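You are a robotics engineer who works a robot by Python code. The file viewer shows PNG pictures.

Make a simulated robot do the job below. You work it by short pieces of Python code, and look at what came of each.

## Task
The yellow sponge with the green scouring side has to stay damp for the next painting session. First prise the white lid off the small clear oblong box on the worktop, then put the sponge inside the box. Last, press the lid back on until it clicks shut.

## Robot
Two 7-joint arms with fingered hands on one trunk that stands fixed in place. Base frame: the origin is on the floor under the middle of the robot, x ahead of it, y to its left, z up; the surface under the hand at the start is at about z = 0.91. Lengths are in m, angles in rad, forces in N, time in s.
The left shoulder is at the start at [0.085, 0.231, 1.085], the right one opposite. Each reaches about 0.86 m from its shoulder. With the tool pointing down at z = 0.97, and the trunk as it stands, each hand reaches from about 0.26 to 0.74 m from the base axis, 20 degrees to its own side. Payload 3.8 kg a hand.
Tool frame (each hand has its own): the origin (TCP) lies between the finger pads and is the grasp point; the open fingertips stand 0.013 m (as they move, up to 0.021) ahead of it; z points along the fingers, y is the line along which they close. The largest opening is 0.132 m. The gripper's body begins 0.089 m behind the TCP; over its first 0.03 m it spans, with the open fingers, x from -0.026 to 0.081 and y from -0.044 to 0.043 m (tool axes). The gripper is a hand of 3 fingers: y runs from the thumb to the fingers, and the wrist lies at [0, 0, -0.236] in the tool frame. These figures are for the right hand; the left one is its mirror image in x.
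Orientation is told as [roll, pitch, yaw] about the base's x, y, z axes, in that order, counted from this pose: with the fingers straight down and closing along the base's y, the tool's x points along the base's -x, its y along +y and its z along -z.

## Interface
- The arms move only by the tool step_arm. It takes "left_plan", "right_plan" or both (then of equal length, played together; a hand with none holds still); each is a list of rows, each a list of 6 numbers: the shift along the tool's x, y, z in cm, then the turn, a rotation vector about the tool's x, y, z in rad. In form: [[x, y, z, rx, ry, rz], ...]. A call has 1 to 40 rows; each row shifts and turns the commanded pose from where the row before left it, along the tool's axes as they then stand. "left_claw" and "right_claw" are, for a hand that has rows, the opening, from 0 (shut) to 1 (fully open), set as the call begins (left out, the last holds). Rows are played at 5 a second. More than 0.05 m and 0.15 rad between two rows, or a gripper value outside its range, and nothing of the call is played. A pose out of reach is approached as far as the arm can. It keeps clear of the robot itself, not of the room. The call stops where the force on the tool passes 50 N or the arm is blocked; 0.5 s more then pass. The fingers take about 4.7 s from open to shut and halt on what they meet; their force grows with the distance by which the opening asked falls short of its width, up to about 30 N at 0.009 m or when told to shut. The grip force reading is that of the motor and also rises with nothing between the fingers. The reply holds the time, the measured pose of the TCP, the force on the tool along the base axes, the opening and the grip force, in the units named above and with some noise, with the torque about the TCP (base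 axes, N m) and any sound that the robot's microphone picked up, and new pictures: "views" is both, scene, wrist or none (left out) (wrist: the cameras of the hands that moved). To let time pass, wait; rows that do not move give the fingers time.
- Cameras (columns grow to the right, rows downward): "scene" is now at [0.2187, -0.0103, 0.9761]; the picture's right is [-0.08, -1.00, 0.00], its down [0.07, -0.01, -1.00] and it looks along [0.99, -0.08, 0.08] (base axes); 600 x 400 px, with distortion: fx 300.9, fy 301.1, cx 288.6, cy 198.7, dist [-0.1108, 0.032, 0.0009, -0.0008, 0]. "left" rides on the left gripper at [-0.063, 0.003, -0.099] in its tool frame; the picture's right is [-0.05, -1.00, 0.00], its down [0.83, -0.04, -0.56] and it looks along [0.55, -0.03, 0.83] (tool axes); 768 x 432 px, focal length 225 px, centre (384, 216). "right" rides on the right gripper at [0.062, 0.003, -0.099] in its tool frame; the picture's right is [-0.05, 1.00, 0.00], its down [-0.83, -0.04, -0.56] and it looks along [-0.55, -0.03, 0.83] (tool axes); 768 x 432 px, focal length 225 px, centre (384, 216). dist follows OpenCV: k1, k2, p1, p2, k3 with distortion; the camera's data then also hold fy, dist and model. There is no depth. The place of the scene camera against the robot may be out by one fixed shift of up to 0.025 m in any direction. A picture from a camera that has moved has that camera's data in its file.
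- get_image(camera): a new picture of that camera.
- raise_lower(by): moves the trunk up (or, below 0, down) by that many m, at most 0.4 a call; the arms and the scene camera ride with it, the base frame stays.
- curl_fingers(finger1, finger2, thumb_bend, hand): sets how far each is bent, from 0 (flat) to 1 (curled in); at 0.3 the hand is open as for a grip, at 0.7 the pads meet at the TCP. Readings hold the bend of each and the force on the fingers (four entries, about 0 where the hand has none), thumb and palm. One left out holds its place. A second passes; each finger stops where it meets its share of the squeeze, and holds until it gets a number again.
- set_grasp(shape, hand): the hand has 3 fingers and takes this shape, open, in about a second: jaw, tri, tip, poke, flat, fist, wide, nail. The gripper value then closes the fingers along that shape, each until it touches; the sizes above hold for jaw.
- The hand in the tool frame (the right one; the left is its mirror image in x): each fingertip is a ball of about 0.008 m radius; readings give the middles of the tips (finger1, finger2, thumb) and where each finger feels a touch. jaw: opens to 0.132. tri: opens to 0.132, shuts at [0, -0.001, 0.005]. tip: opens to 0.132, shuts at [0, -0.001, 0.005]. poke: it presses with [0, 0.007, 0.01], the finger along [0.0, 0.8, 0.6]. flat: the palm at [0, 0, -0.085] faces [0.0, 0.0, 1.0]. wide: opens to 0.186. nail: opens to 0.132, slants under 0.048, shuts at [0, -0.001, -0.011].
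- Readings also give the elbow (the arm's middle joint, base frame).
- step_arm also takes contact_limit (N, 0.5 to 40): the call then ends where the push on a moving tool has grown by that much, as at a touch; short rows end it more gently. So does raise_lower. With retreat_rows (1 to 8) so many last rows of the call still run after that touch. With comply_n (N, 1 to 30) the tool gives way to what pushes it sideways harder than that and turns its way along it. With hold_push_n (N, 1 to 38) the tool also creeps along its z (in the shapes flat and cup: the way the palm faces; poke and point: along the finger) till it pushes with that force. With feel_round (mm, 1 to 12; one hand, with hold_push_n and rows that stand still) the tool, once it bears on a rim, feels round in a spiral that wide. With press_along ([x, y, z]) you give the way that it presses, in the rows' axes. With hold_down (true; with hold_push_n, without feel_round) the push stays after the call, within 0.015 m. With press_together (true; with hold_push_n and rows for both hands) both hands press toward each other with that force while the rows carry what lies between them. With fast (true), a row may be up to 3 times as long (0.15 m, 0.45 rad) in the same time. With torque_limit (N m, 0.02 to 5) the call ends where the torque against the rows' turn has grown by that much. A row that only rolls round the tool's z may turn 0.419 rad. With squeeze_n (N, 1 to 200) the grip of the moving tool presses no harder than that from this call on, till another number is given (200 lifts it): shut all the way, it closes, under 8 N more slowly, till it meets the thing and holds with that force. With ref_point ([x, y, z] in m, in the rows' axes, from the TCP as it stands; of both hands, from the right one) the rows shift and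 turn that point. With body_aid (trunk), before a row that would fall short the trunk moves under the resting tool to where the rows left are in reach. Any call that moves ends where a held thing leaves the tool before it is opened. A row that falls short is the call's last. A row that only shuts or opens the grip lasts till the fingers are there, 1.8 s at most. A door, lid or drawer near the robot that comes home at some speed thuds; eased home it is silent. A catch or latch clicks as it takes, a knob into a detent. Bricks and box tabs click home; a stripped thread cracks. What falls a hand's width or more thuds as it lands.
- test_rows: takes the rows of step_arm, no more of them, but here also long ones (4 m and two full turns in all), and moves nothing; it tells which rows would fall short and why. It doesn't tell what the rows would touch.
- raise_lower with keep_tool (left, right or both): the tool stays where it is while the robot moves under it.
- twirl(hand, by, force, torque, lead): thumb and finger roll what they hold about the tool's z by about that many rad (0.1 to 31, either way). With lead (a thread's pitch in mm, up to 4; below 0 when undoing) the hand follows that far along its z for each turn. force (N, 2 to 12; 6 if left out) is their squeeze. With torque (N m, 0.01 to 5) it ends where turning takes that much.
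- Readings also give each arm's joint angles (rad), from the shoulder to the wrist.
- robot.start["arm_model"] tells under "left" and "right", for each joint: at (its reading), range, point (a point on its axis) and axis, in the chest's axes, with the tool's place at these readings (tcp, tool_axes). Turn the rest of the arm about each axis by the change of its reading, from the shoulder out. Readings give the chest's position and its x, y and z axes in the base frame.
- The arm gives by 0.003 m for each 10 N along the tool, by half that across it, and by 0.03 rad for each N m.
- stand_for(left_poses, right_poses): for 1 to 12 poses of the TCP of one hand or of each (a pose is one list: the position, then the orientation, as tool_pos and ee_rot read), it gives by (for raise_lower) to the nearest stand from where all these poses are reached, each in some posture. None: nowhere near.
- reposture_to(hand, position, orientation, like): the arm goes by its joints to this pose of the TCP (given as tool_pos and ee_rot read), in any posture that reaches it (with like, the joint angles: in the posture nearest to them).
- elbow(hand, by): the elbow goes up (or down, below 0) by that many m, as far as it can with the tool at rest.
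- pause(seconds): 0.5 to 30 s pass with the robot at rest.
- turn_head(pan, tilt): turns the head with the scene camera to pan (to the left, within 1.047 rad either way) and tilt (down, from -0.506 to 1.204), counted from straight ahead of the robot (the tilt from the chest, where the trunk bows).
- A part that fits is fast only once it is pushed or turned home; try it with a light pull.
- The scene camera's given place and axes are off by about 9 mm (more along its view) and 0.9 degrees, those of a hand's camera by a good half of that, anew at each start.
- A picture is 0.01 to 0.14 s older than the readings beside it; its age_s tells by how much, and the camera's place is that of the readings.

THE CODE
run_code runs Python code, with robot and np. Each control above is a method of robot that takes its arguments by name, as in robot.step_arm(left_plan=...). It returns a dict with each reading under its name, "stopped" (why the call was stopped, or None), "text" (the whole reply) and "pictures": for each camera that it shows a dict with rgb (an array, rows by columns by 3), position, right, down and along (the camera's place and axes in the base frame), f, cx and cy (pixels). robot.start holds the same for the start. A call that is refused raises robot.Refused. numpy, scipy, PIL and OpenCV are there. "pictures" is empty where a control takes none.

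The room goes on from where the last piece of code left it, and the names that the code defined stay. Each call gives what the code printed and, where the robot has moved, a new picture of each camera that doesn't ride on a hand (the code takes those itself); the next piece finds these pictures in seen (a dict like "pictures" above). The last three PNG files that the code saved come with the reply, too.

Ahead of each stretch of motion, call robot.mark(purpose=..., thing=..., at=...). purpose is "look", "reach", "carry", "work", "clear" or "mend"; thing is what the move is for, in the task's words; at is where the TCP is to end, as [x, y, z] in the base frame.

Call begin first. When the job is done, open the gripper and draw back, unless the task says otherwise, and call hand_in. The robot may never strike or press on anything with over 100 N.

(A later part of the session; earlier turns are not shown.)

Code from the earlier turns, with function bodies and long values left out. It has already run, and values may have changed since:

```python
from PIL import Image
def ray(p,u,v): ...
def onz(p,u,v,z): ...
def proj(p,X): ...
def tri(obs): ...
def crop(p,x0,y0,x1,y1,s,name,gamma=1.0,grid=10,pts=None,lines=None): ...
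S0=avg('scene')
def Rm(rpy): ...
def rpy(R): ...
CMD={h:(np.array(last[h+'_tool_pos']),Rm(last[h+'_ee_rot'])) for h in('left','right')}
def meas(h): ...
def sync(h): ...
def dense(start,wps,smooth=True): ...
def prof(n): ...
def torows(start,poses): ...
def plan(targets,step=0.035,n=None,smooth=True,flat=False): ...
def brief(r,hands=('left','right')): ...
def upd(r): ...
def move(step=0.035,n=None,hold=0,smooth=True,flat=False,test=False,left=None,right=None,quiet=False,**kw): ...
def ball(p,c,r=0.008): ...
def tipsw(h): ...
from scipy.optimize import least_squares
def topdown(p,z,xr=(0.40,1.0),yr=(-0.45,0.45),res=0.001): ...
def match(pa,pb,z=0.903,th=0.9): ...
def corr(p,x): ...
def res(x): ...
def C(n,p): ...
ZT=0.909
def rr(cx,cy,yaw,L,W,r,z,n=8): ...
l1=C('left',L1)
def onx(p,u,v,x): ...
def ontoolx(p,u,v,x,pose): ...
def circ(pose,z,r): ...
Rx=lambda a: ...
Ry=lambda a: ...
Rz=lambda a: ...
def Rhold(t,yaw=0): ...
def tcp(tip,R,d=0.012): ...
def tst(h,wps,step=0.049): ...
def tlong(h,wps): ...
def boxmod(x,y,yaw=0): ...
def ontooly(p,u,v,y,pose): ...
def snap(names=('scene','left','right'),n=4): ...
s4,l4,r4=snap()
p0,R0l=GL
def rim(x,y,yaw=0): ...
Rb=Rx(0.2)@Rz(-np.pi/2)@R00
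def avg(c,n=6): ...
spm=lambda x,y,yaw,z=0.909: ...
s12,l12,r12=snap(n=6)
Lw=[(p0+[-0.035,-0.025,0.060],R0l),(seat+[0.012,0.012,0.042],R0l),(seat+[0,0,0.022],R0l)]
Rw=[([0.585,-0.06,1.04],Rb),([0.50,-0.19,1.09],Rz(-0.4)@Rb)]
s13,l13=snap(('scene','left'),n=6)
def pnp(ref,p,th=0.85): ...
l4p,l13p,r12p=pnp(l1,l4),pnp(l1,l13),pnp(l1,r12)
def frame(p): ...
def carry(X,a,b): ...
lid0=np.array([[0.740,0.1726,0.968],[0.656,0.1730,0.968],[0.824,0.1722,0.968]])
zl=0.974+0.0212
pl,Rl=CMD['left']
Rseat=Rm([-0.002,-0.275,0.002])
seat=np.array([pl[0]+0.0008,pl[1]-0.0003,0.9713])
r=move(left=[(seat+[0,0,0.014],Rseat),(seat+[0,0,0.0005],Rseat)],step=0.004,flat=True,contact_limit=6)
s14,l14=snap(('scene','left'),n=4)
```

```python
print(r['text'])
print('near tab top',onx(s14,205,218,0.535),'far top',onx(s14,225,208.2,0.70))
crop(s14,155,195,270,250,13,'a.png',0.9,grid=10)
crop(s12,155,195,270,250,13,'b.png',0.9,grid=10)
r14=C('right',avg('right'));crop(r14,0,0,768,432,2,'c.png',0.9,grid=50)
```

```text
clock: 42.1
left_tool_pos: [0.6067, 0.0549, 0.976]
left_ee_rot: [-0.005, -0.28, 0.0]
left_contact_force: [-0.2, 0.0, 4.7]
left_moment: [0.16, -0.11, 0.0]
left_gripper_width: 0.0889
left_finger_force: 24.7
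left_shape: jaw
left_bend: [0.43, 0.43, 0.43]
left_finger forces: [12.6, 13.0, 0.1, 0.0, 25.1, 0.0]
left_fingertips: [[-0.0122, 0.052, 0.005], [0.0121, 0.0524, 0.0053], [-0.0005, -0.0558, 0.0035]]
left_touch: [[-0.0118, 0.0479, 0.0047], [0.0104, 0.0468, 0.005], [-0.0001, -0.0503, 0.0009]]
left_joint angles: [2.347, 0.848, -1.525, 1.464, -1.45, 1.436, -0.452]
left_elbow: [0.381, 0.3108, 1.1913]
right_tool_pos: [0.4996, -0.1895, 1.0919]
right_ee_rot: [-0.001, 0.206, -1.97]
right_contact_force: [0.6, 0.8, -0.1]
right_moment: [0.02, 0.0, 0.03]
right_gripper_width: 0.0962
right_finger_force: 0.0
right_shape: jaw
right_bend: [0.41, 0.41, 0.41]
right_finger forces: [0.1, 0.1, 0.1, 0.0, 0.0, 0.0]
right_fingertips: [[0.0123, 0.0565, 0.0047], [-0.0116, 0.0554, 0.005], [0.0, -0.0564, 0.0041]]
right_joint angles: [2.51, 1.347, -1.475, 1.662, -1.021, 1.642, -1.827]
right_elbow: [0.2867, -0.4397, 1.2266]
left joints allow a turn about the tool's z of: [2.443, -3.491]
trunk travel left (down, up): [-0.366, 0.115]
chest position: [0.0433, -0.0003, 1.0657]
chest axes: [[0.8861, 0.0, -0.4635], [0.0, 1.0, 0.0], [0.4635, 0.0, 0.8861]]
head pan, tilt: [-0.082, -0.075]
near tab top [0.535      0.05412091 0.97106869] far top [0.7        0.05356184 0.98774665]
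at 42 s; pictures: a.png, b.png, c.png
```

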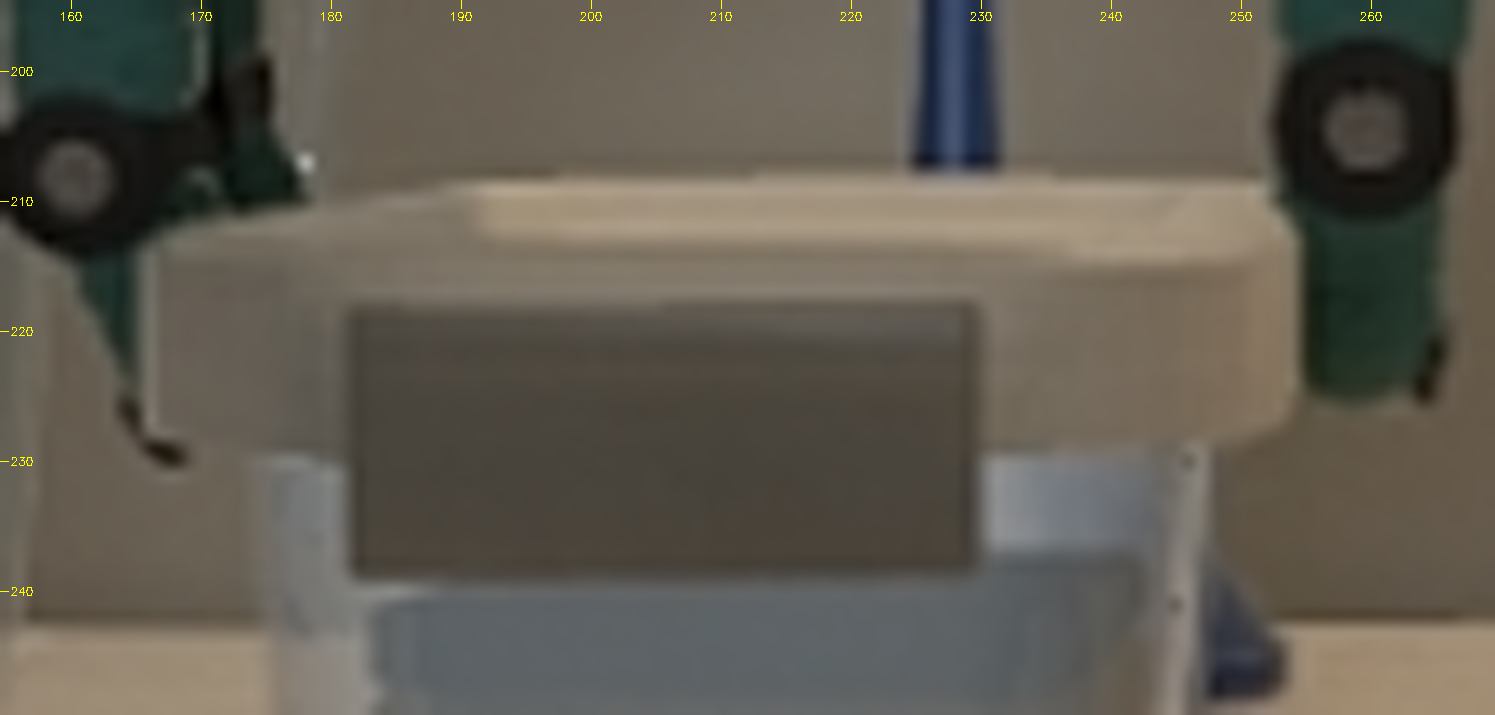

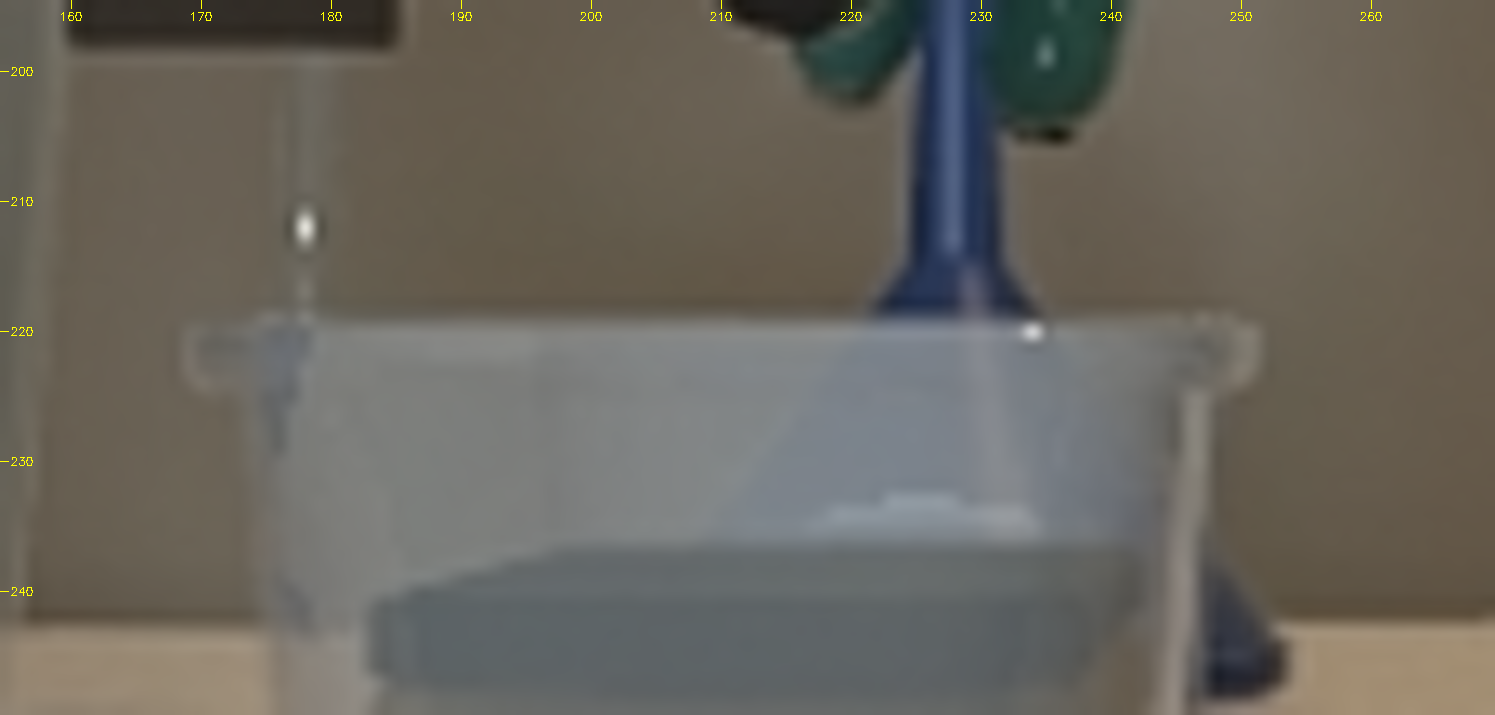

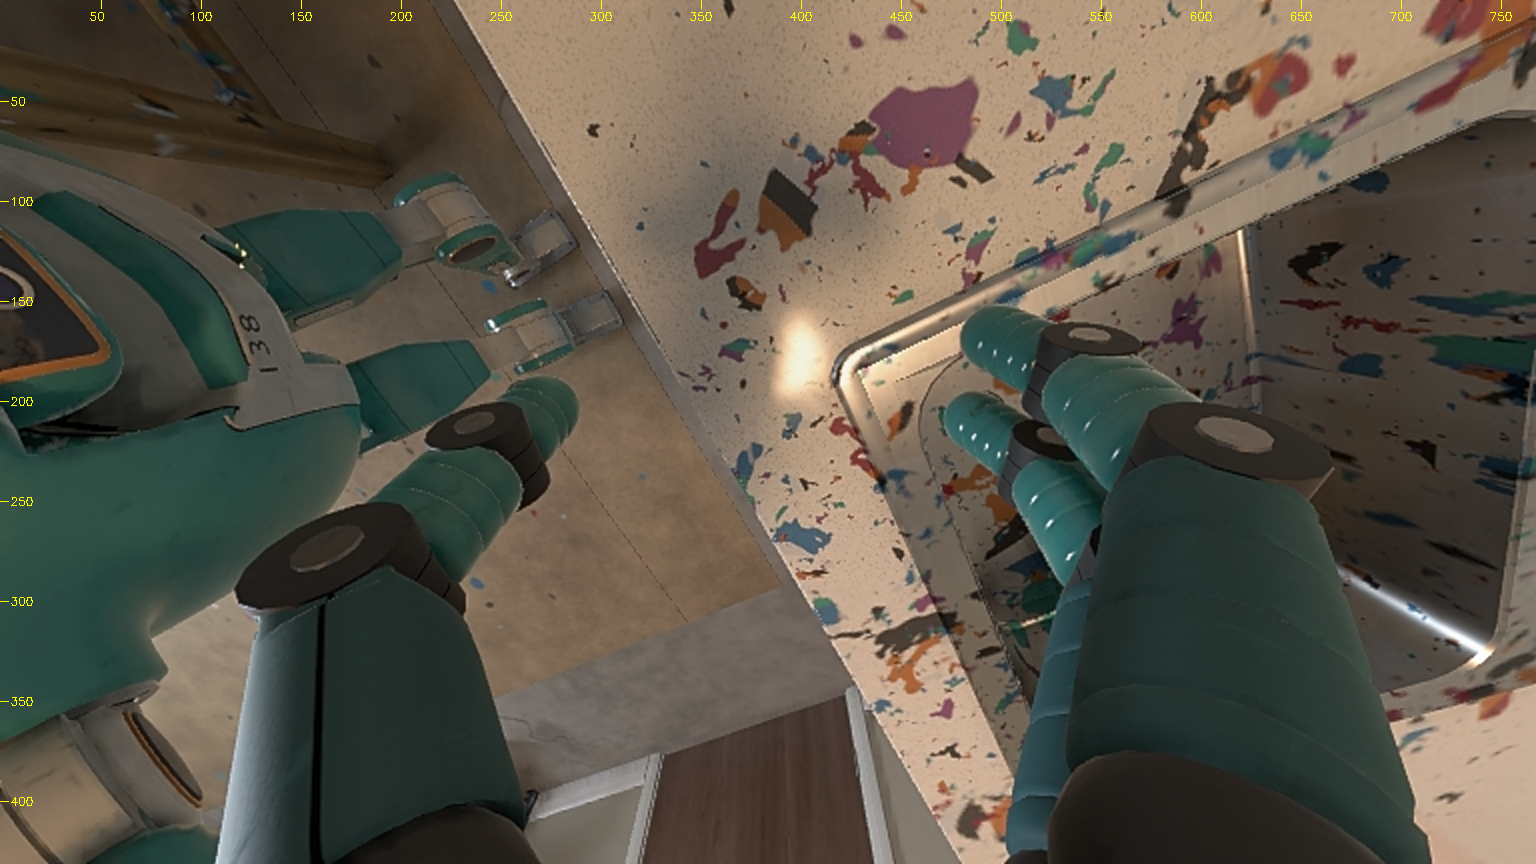

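```python
sync('left'); pl,Rl=CMD['left']
Rn=Rz(0.004)@Rx(0.003)@Rl
robot.mark(purpose='work',thing='white lid',at=list(pl+[0.002,0.0008,-0.004]))
r=move(left=[(pl+[0.0003,0.0002,0.0028],Rl),(pl+[0.002,0.0008,0.0028],Rn),(pl+[0.002,0.0008,-0.0005],Rn)],n=5,flat=True,smooth=False,hold=2)
s15,l15=snap(('scene','left'),n=4)
crop(s15,150,170,280,285,9,'a.png',0.9,grid=10)
crop(l15,0,0,768,432,2,'b.png',0.9,grid=50)
```

```text
t 43.6 stopped: None
  left pos [0.6081, 0.0557, 0.9737] rot [0.003, -0.279, -0.002] F [-0.1, -0.3, 0.1] M [-0.02, 0.01, -0.01] w 0.0889 gf 24.8 ff [12.5, 12.7, 0.1, 0.0, 25.3, 0.0]
  right pos [0.4998, -0.1895, 1.0918] rot [-0.001, 0.206, -1.97] F [0.2, 0.3, -0.1] M [0.02, 0.03, 0.01] w 0.0962 gf 0.0 ff [0.0, 0.1, 0.0, 0.0, 0.0, 0.1]
   left_mean force : [-0.05, -0.01, 0.26]
   left_touch : [[-0.0113, 0.0468, 0.0051], [0.0112, 0.0465, 0.0053], [0.0006, -0.0495, 0.0011]]
   right_mean force : [-0.23, -0.24, 0.32]
   left joints allow a turn about the tool's z of : [2.443, -3.491]
at 44 s; pictures: scene, a.png, b.png
```

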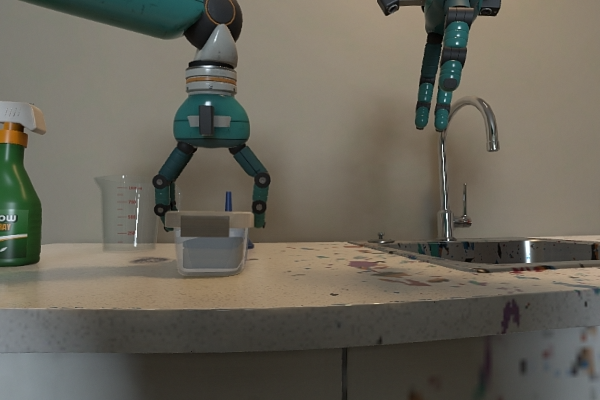

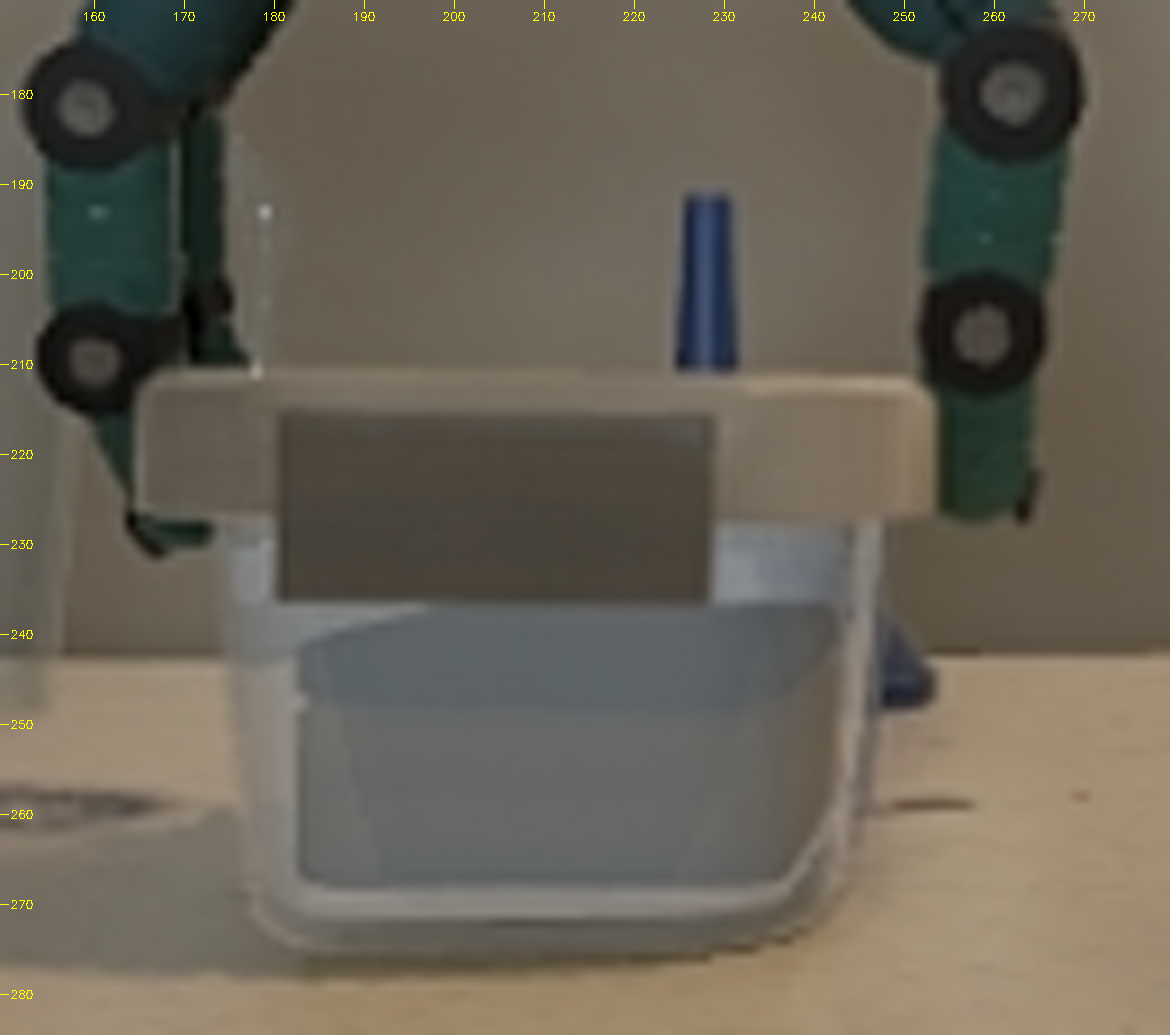

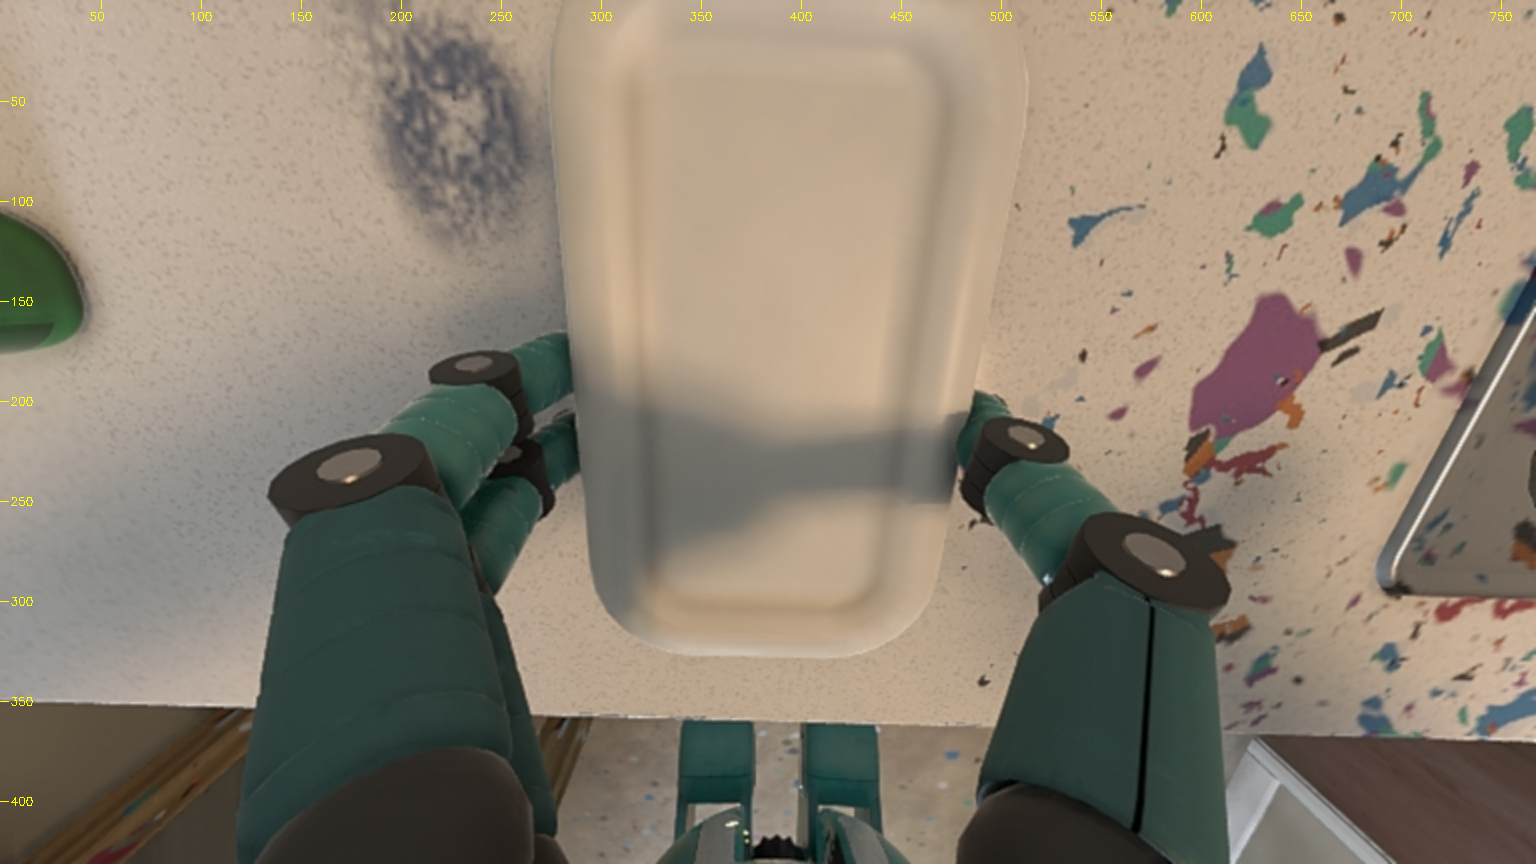

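```python
sync('left'); pl,Rl=CMD['left']
robot.mark(purpose='work',thing='white lid',at=[pl[0],pl[1],0.971])
r=move(left=(pl,Rl),n=1,hold=6,hold_push_n=22,press_along=list(map(float,Rl.T@np.array([0,0,-1.]))))
print(r['text'][-400:])
s16,l16=snap(('scene','left'),n=4)
crop(s16,150,170,280,285,9,'a.png',0.9,grid=10)
crop(l16,0,0,768,432,2,'b.png',0.9,grid=50)
```

```text
t 45.2 stopped: None
  left pos [0.6091, 0.0545, 0.969] rot [-0.001, -0.291, 0.0] F [1.4, 1.4, 20.5] M [0.03, 0.0, 0.03] w 0.0887 gf 25.2 ff [13.0, 13.5, 0.0, 0.0, 25.2, 0.0]
  right pos [0.4998, -0.1881, 1.0921] rot [0.001, 0.206, -1.97] F [0.1, 0.2, 0.3] M [0.01, 0.02, 0.0] w 0.0962 gf 0.1 ff [0.0, 0.0, 0.0, 0.1, 0.0, 0.1]
   left_mean force : [0.67, 0.45, 15.42]
   left_touch : [[-0.0122, 0.0468, 0.0039], [0.0109, 0.0471, 0.0049], [-0.0001, -0.0497, 0.0013]]
   right_mean force : [0.32, -0.1, 0.08]
   left joints allow a turn about the tool's z of : [2.443, -3.491]
   heard : snap
 0.0041]]
right_joint angles: [2.51, 1.347, -1.475, 1.662, -1.021, 1.642, -1.827]
right_elbow: [0.2867, -0.4397, 1.2266]
left joints allow a turn about the tool's z of: [2.443, -3.491]
trunk travel left (down, up): [-0.366, 0.115]
chest position: [0.0417, 0.0004, 1.0653]
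chest axes: [[0.8866, 0.0, -0.4626], [0.0, 1.0, -0.0001], [0.4626, 0.0001, 0.8866]]
head pan, tilt: [-0.082, -0.075]
heard: snap
at 45 s; pictures: scene, a.png, b.png
```

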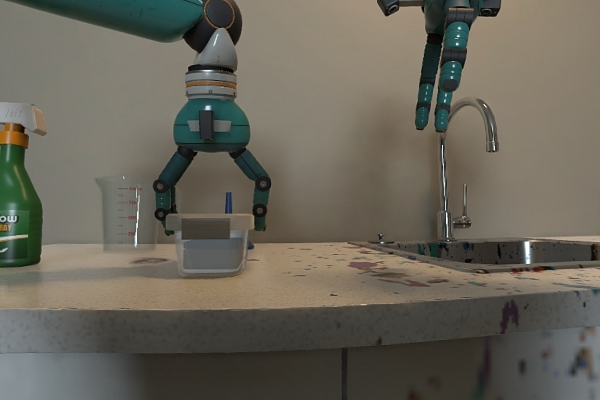

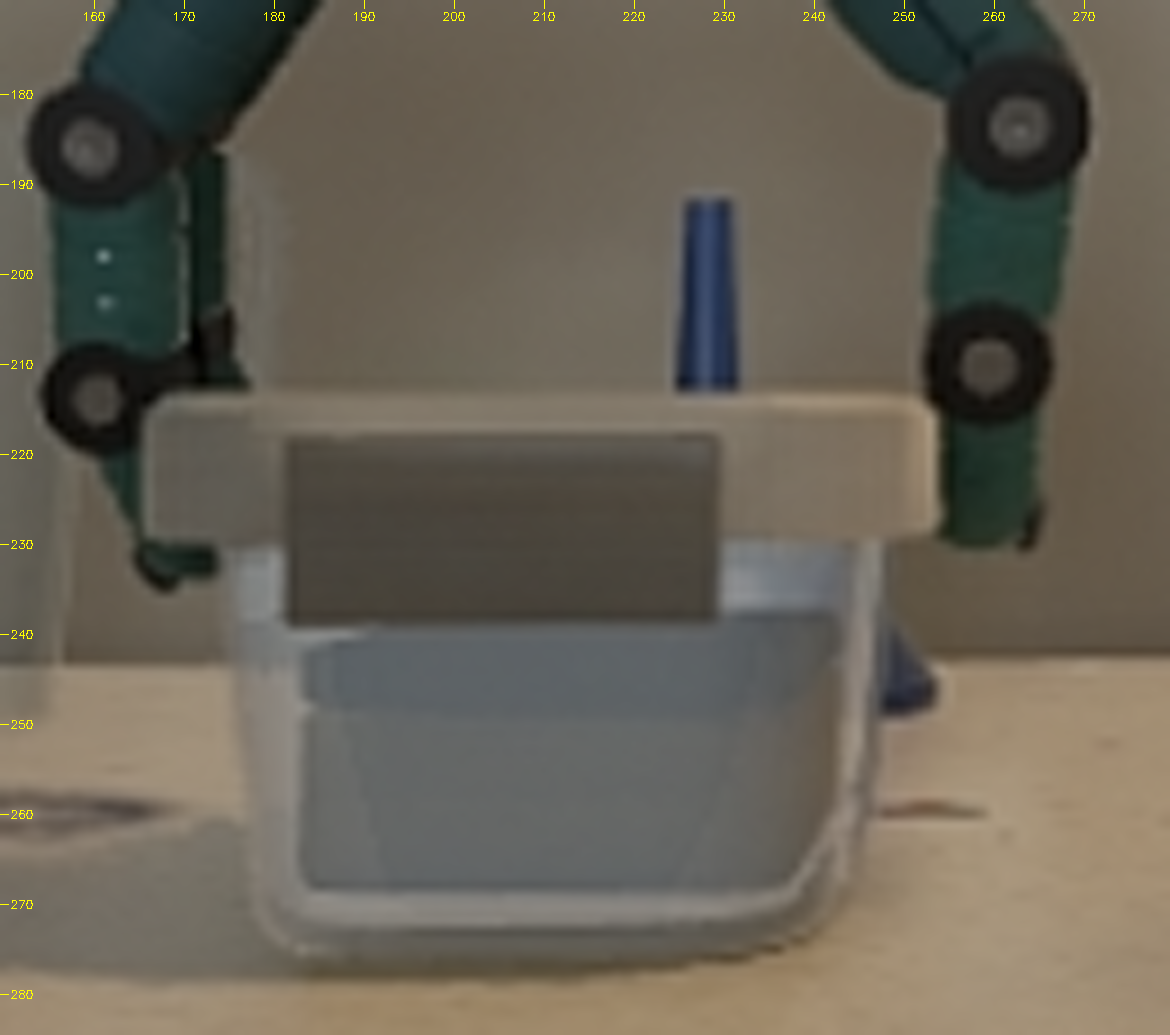

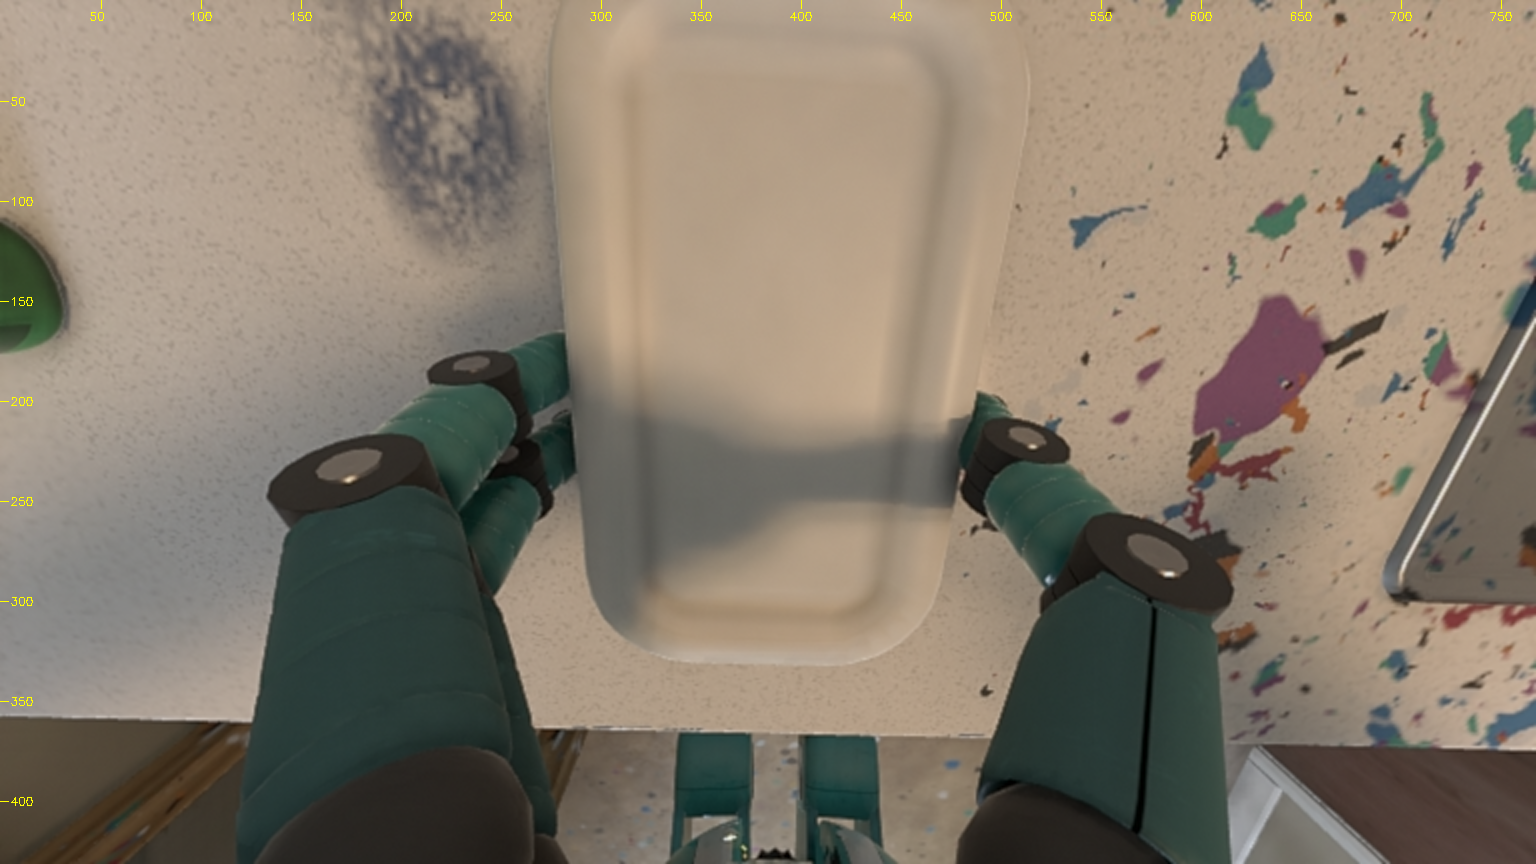

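```python
print('tab top z',onx(s16,205,218,0.537))
sync('left'); pl,Rl=CMD['left']
robot.mark(purpose='work',thing='white lid, light pull',at=[pl[0],pl[1],0.979])
r=move(left=(pl+[0,0,0.015],Rl),n=4,hold=2)
s17,l17=snap(('scene','left'),n=4)
crop(s17,150,170,280,285,9,'a.png',0.9,grid=10)
```

```text
tab top z [0.537      0.05480585 0.97167324]
t 46.5 stopped: None
  left pos [0.6077, 0.0562, 0.9707] rot [-0.001, -0.273, 0.0] F [-0.8, 0.3, -0.3] M [0.02, -0.01, -0.02] w 0.0887 gf 25.4 ff [12.8, 13.1, 0.0, 0.0, 25.7, 0.0]
  right pos [0.5006, -0.1884, 1.092] rot [-0.002, 0.206, -1.969] F [-0.1, -0.8, -0.2] M [-0.02, 0.0, 0.01] w 0.0962 gf 0.1 ff [0.0, 0.0, 0.0, 0.0, 0.1, 0.0]
   left_mean force : [0.12, 0.11, -0.75]
   left_touch : [[-0.0114, 0.0473, 0.0047], [0.0106, 0.0466, 0.0053], [-0.0002, -0.0499, 0.001]]
   right_mean force : [0.25, -0.34, -0.31]
   left joints allow a turn about the tool's z of : [2.443, -3.491]
at 47 s; pictures: scene, a.png
```

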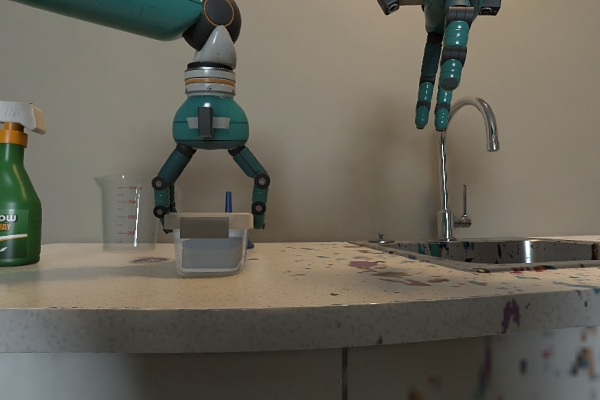

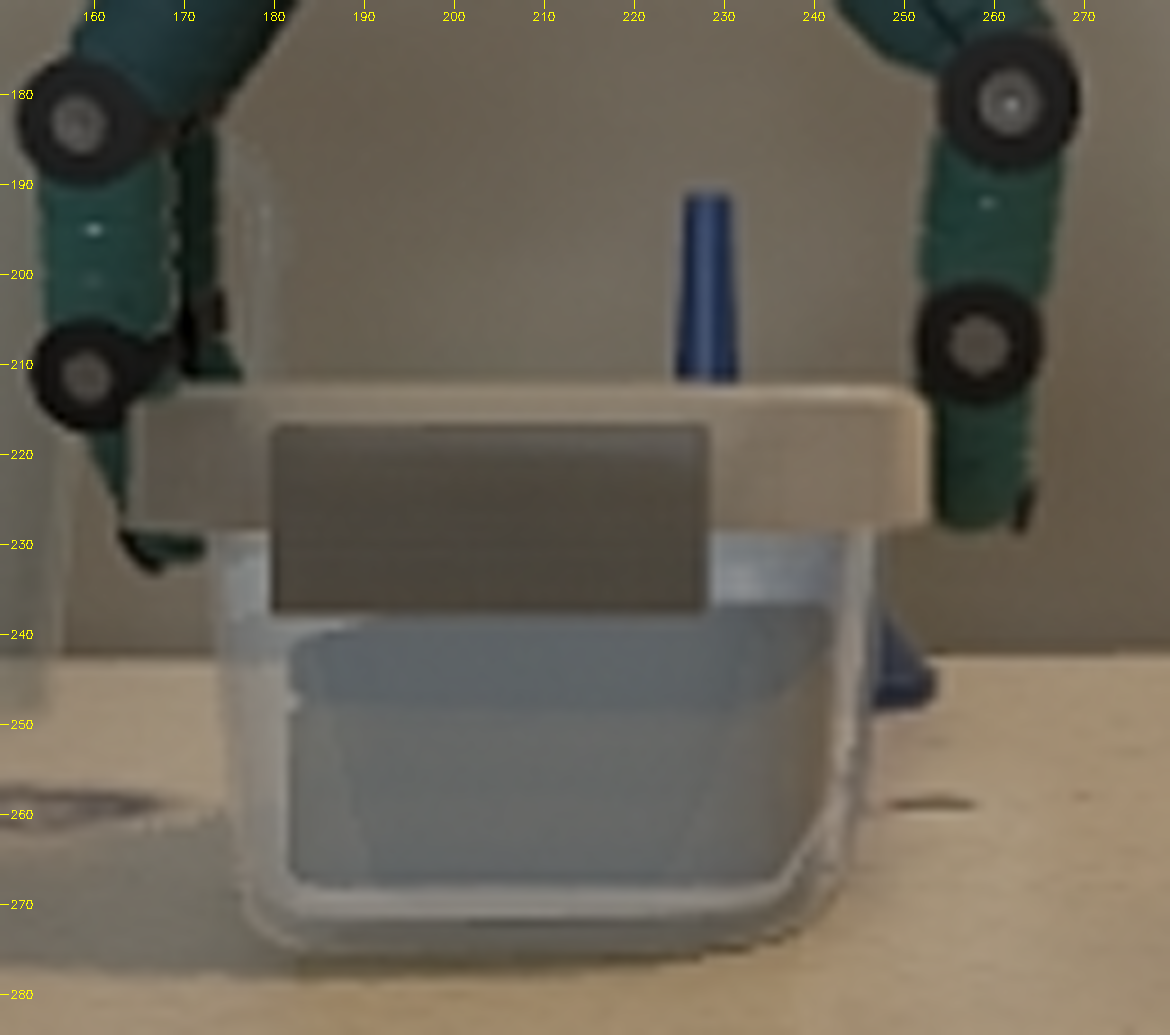

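```python
sync('left'); pl,Rl=CMD['left']; ZSET=pl[2]-0.0005
r=move(left=(pl+[0.002,0.002,0.010],Rl),n=3)
s18,l18=snap(('scene','left'),n=4)
crop(s18,150,170,280,285,9,'a.png',0.9,grid=10)
```

```text
t 47.5 stopped: None
  left pos [0.6099, 0.057, 0.981] rot [0.0, -0.271, 0.0] F [-0.2, 0.9, -1.6] M [-0.02, 0.0, 0.0] w 0.0886 gf 24.7 ff [12.6, 13.0, 0.0, 0.0, 25.6, 0.0]
  right pos [0.5006, -0.1885, 1.0917] rot [-0.001, 0.205, -1.97] F [0.3, 0.7, -0.2] M [-0.01, -0.02, -0.03] w 0.0962 gf 0.1 ff [0.0, 0.1, 0.1, 0.0, 0.2, 0.0]
   left_touch : [[-0.012, 0.0464, 0.0052], [0.0114, 0.0469, 0.0038], [-0.0007, -0.0504, 0.0012]]
   left joints allow a turn about the tool's z of : [2.443, -3.491]
at 48 s; pictures: scene, a.png
```

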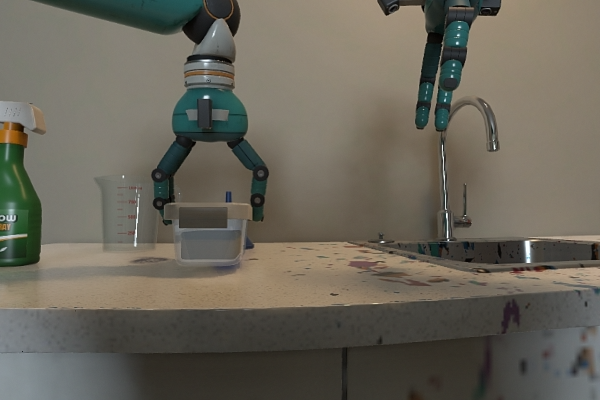

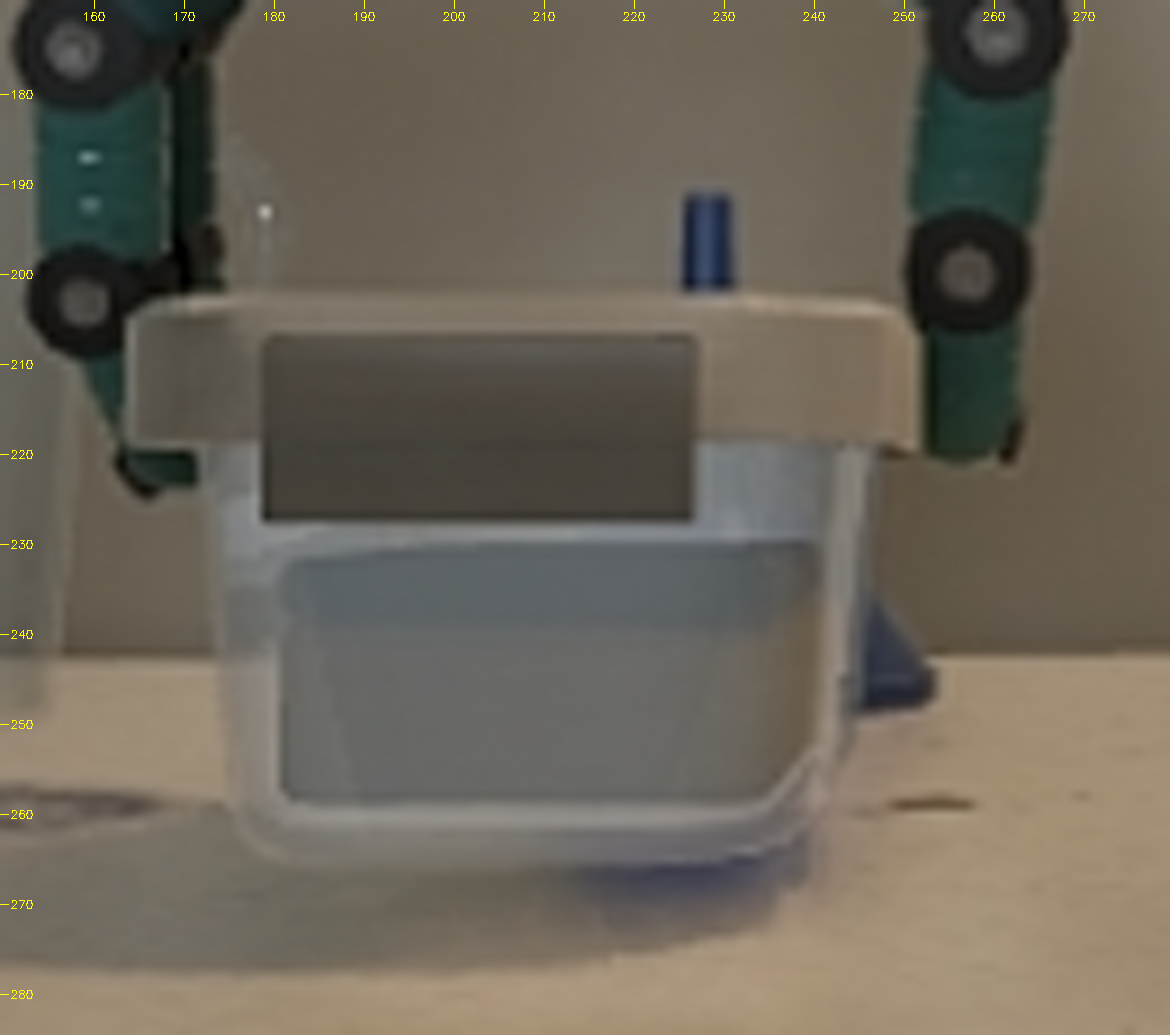

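```python
sync('left'); pl,Rl=CMD['left']
Rf=Rm([-0.001,-0.276,0.0]); end=np.array([0.720,0.171,ZSET-0.0005])
Lw=[(np.array([0.665,0.117,0.984]),Rf),(np.array([0.716,0.168,0.979]),Rf),(end,Rf)]
move(left=Lw,test=True,step=0.02)
robot.mark(purpose='carry',thing='small clear oblong box, back to its place',at=list(end))
r=move(left=Lw,step=0.02,hold=2)
s19,l19=snap(('scene','left'),n=4)
crop(s19,85,165,215,275,9,'a.png',0.8,grid=10)
crop(l19,0,0,768,432,2,'b.png',0.9,grid=50)
```

```text
11 rows: every row is in reach
left fingertips at the last pose, as now bent (base frame): [[0.733, 0.224, 0.969], [0.71, 0.224, 0.962], [0.721, 0.116, 0.966]]
t 50.3 stopped: None
  left pos [0.7194, 0.1728, 0.9711] rot [-0.001, -0.279, -0.001] F [-0.5, -0.3, 0.1] M [0.0, 0.02, 0.0] w 0.0886 gf 24.9 ff [12.8, 13.0, 0.1, 0.0, 25.6, 0.1]
  right pos [0.5006, -0.1884, 1.0916] rot [-0.001, 0.205, -1.97] F [-0.8, 0.1, -0.5] M [0.04, -0.03, 0.01] w 0.0962 gf 0.0 ff [0.1, 0.0, 0.0, 0.0, 0.0, 0.0]
   left_mean force : [0.22, -0.07, -1.25]
   left_touch : [[-0.0125, 0.0469, 0.0058], [0.0113, 0.0466, 0.0047], [-0.0001, -0.0495, 0.0013]]
   right_mean force : [-0.4, -0.16, -0.21]
   left joints allow a turn about the tool's z of : [1.92, -4.014]
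at 50 s; pictures: scene, a.png, b.png
```

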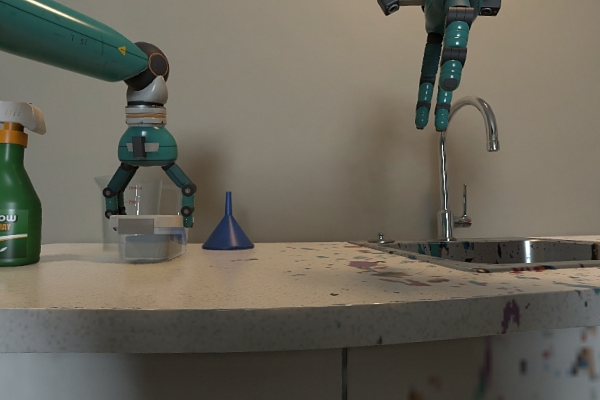

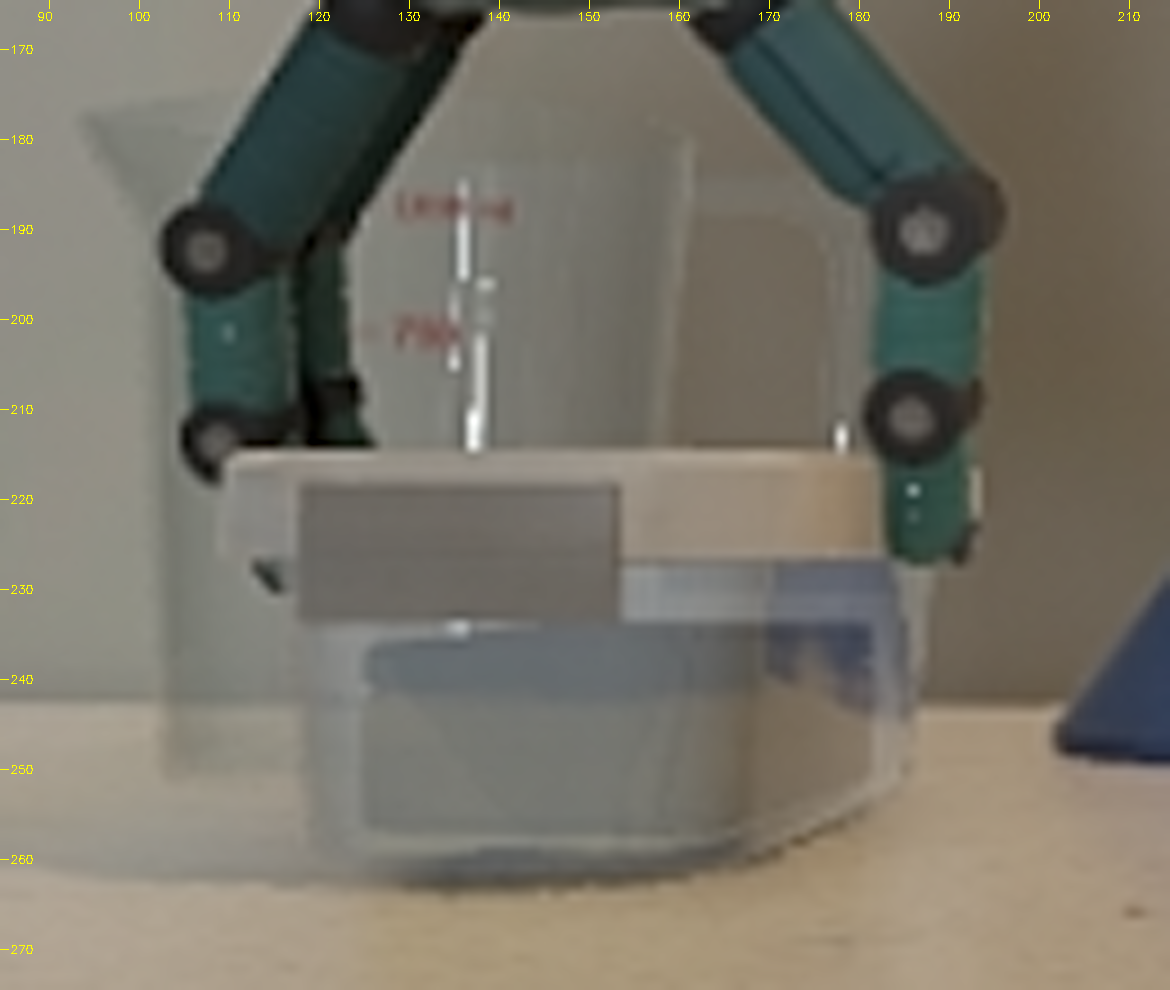

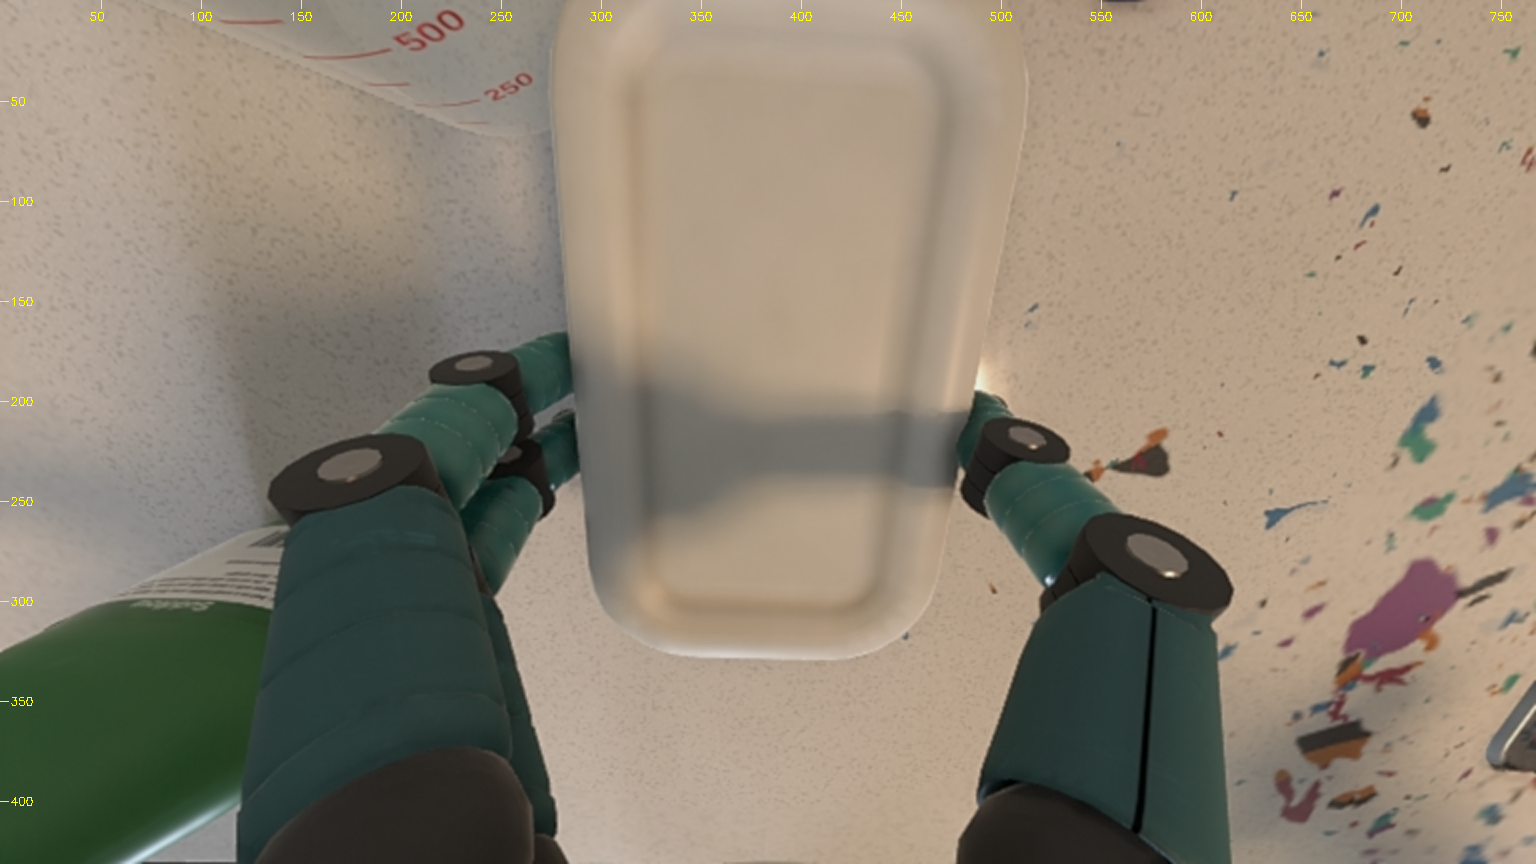

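```python
sync('left'); pl,Rl=CMD['left']
robot.mark(purpose='clear',thing='white lid',at=[0.56,0.16,1.09])
r=move(left=(pl+[0,0,-0.0012],Rl),n=1,hold=5,left_claw=0.94)
Lw=[(pl+[-0.018,0,0.05],Rm([0,-0.33,0])),([0.56,0.16,1.09],Rm([0,-0.7,0]))]
r=move(left=Lw,step=0.032,left_claw=1.0)
s20,l20=snap(('scene','left'),n=4)
crop(s20,85,165,215,275,9,'a.png',0.8,grid=10)
crop(l20,0,0,768,432,2,'b.png',0.9,grid=50,lines=[proj(l20,m) for m in boxmod(0.741,0.173)[:1]])
Image.fromarray(np.vstack([S0['rgb'],s20['rgb']]).astype(np.uint8)).resize((900,1200)).save('c.png')
```

```text
t 51.7 stopped: None
  left pos [0.7192, 0.1731, 0.9678] rot [-0.001, -0.279, 0.001] F [0.4, 0.3, 0.6] M [0.02, 0.0, 0.01] w 0.1238 gf 0.0 ff [0.0, 0.1, 0.1, 0.0, 0.1, 0.0]
  right pos [0.5005, -0.1885, 1.0916] rot [-0.001, 0.205, -1.97] F [-0.3, -0.1, -0.1] M [0.01, -0.02, -0.01] w 0.0962 gf 0.0 ff [0.0, 0.1, 0.0, 0.0, 0.0, 0.1]
   left_mean force : [0.06, 0.04, 0.23]
   right_mean force : [0.21, 0.26, -0.02]
   left joints allow a turn about the tool's z of : [1.92, -4.014]
t 54.2 stopped: None
  left pos [0.5617, 0.1566, 1.0884] rot [-0.001, -0.703, 0.001] F [-0.3, -0.1, -0.3] M [0.0, -0.02, -0.01] w 0.1311 gf 0.1 ff [0.1, 0.0, 0.0, 0.0, 0.0, 0.1]
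  right pos [0.5006, -0.1885, 1.0915] rot [-0.001, 0.205, -1.97] F [0.2, 0.2, 0.1] M [-0.02, 0.0, -0.01] w 0.0962 gf 0.1 ff [0.0, 0.0, 0.1, 0.1, 0.1, 0.0]
   left joints allow a turn about the tool's z of : [2.618, -3.316]
at 54 s; pictures: scene, a.png, b.png, c.png
```

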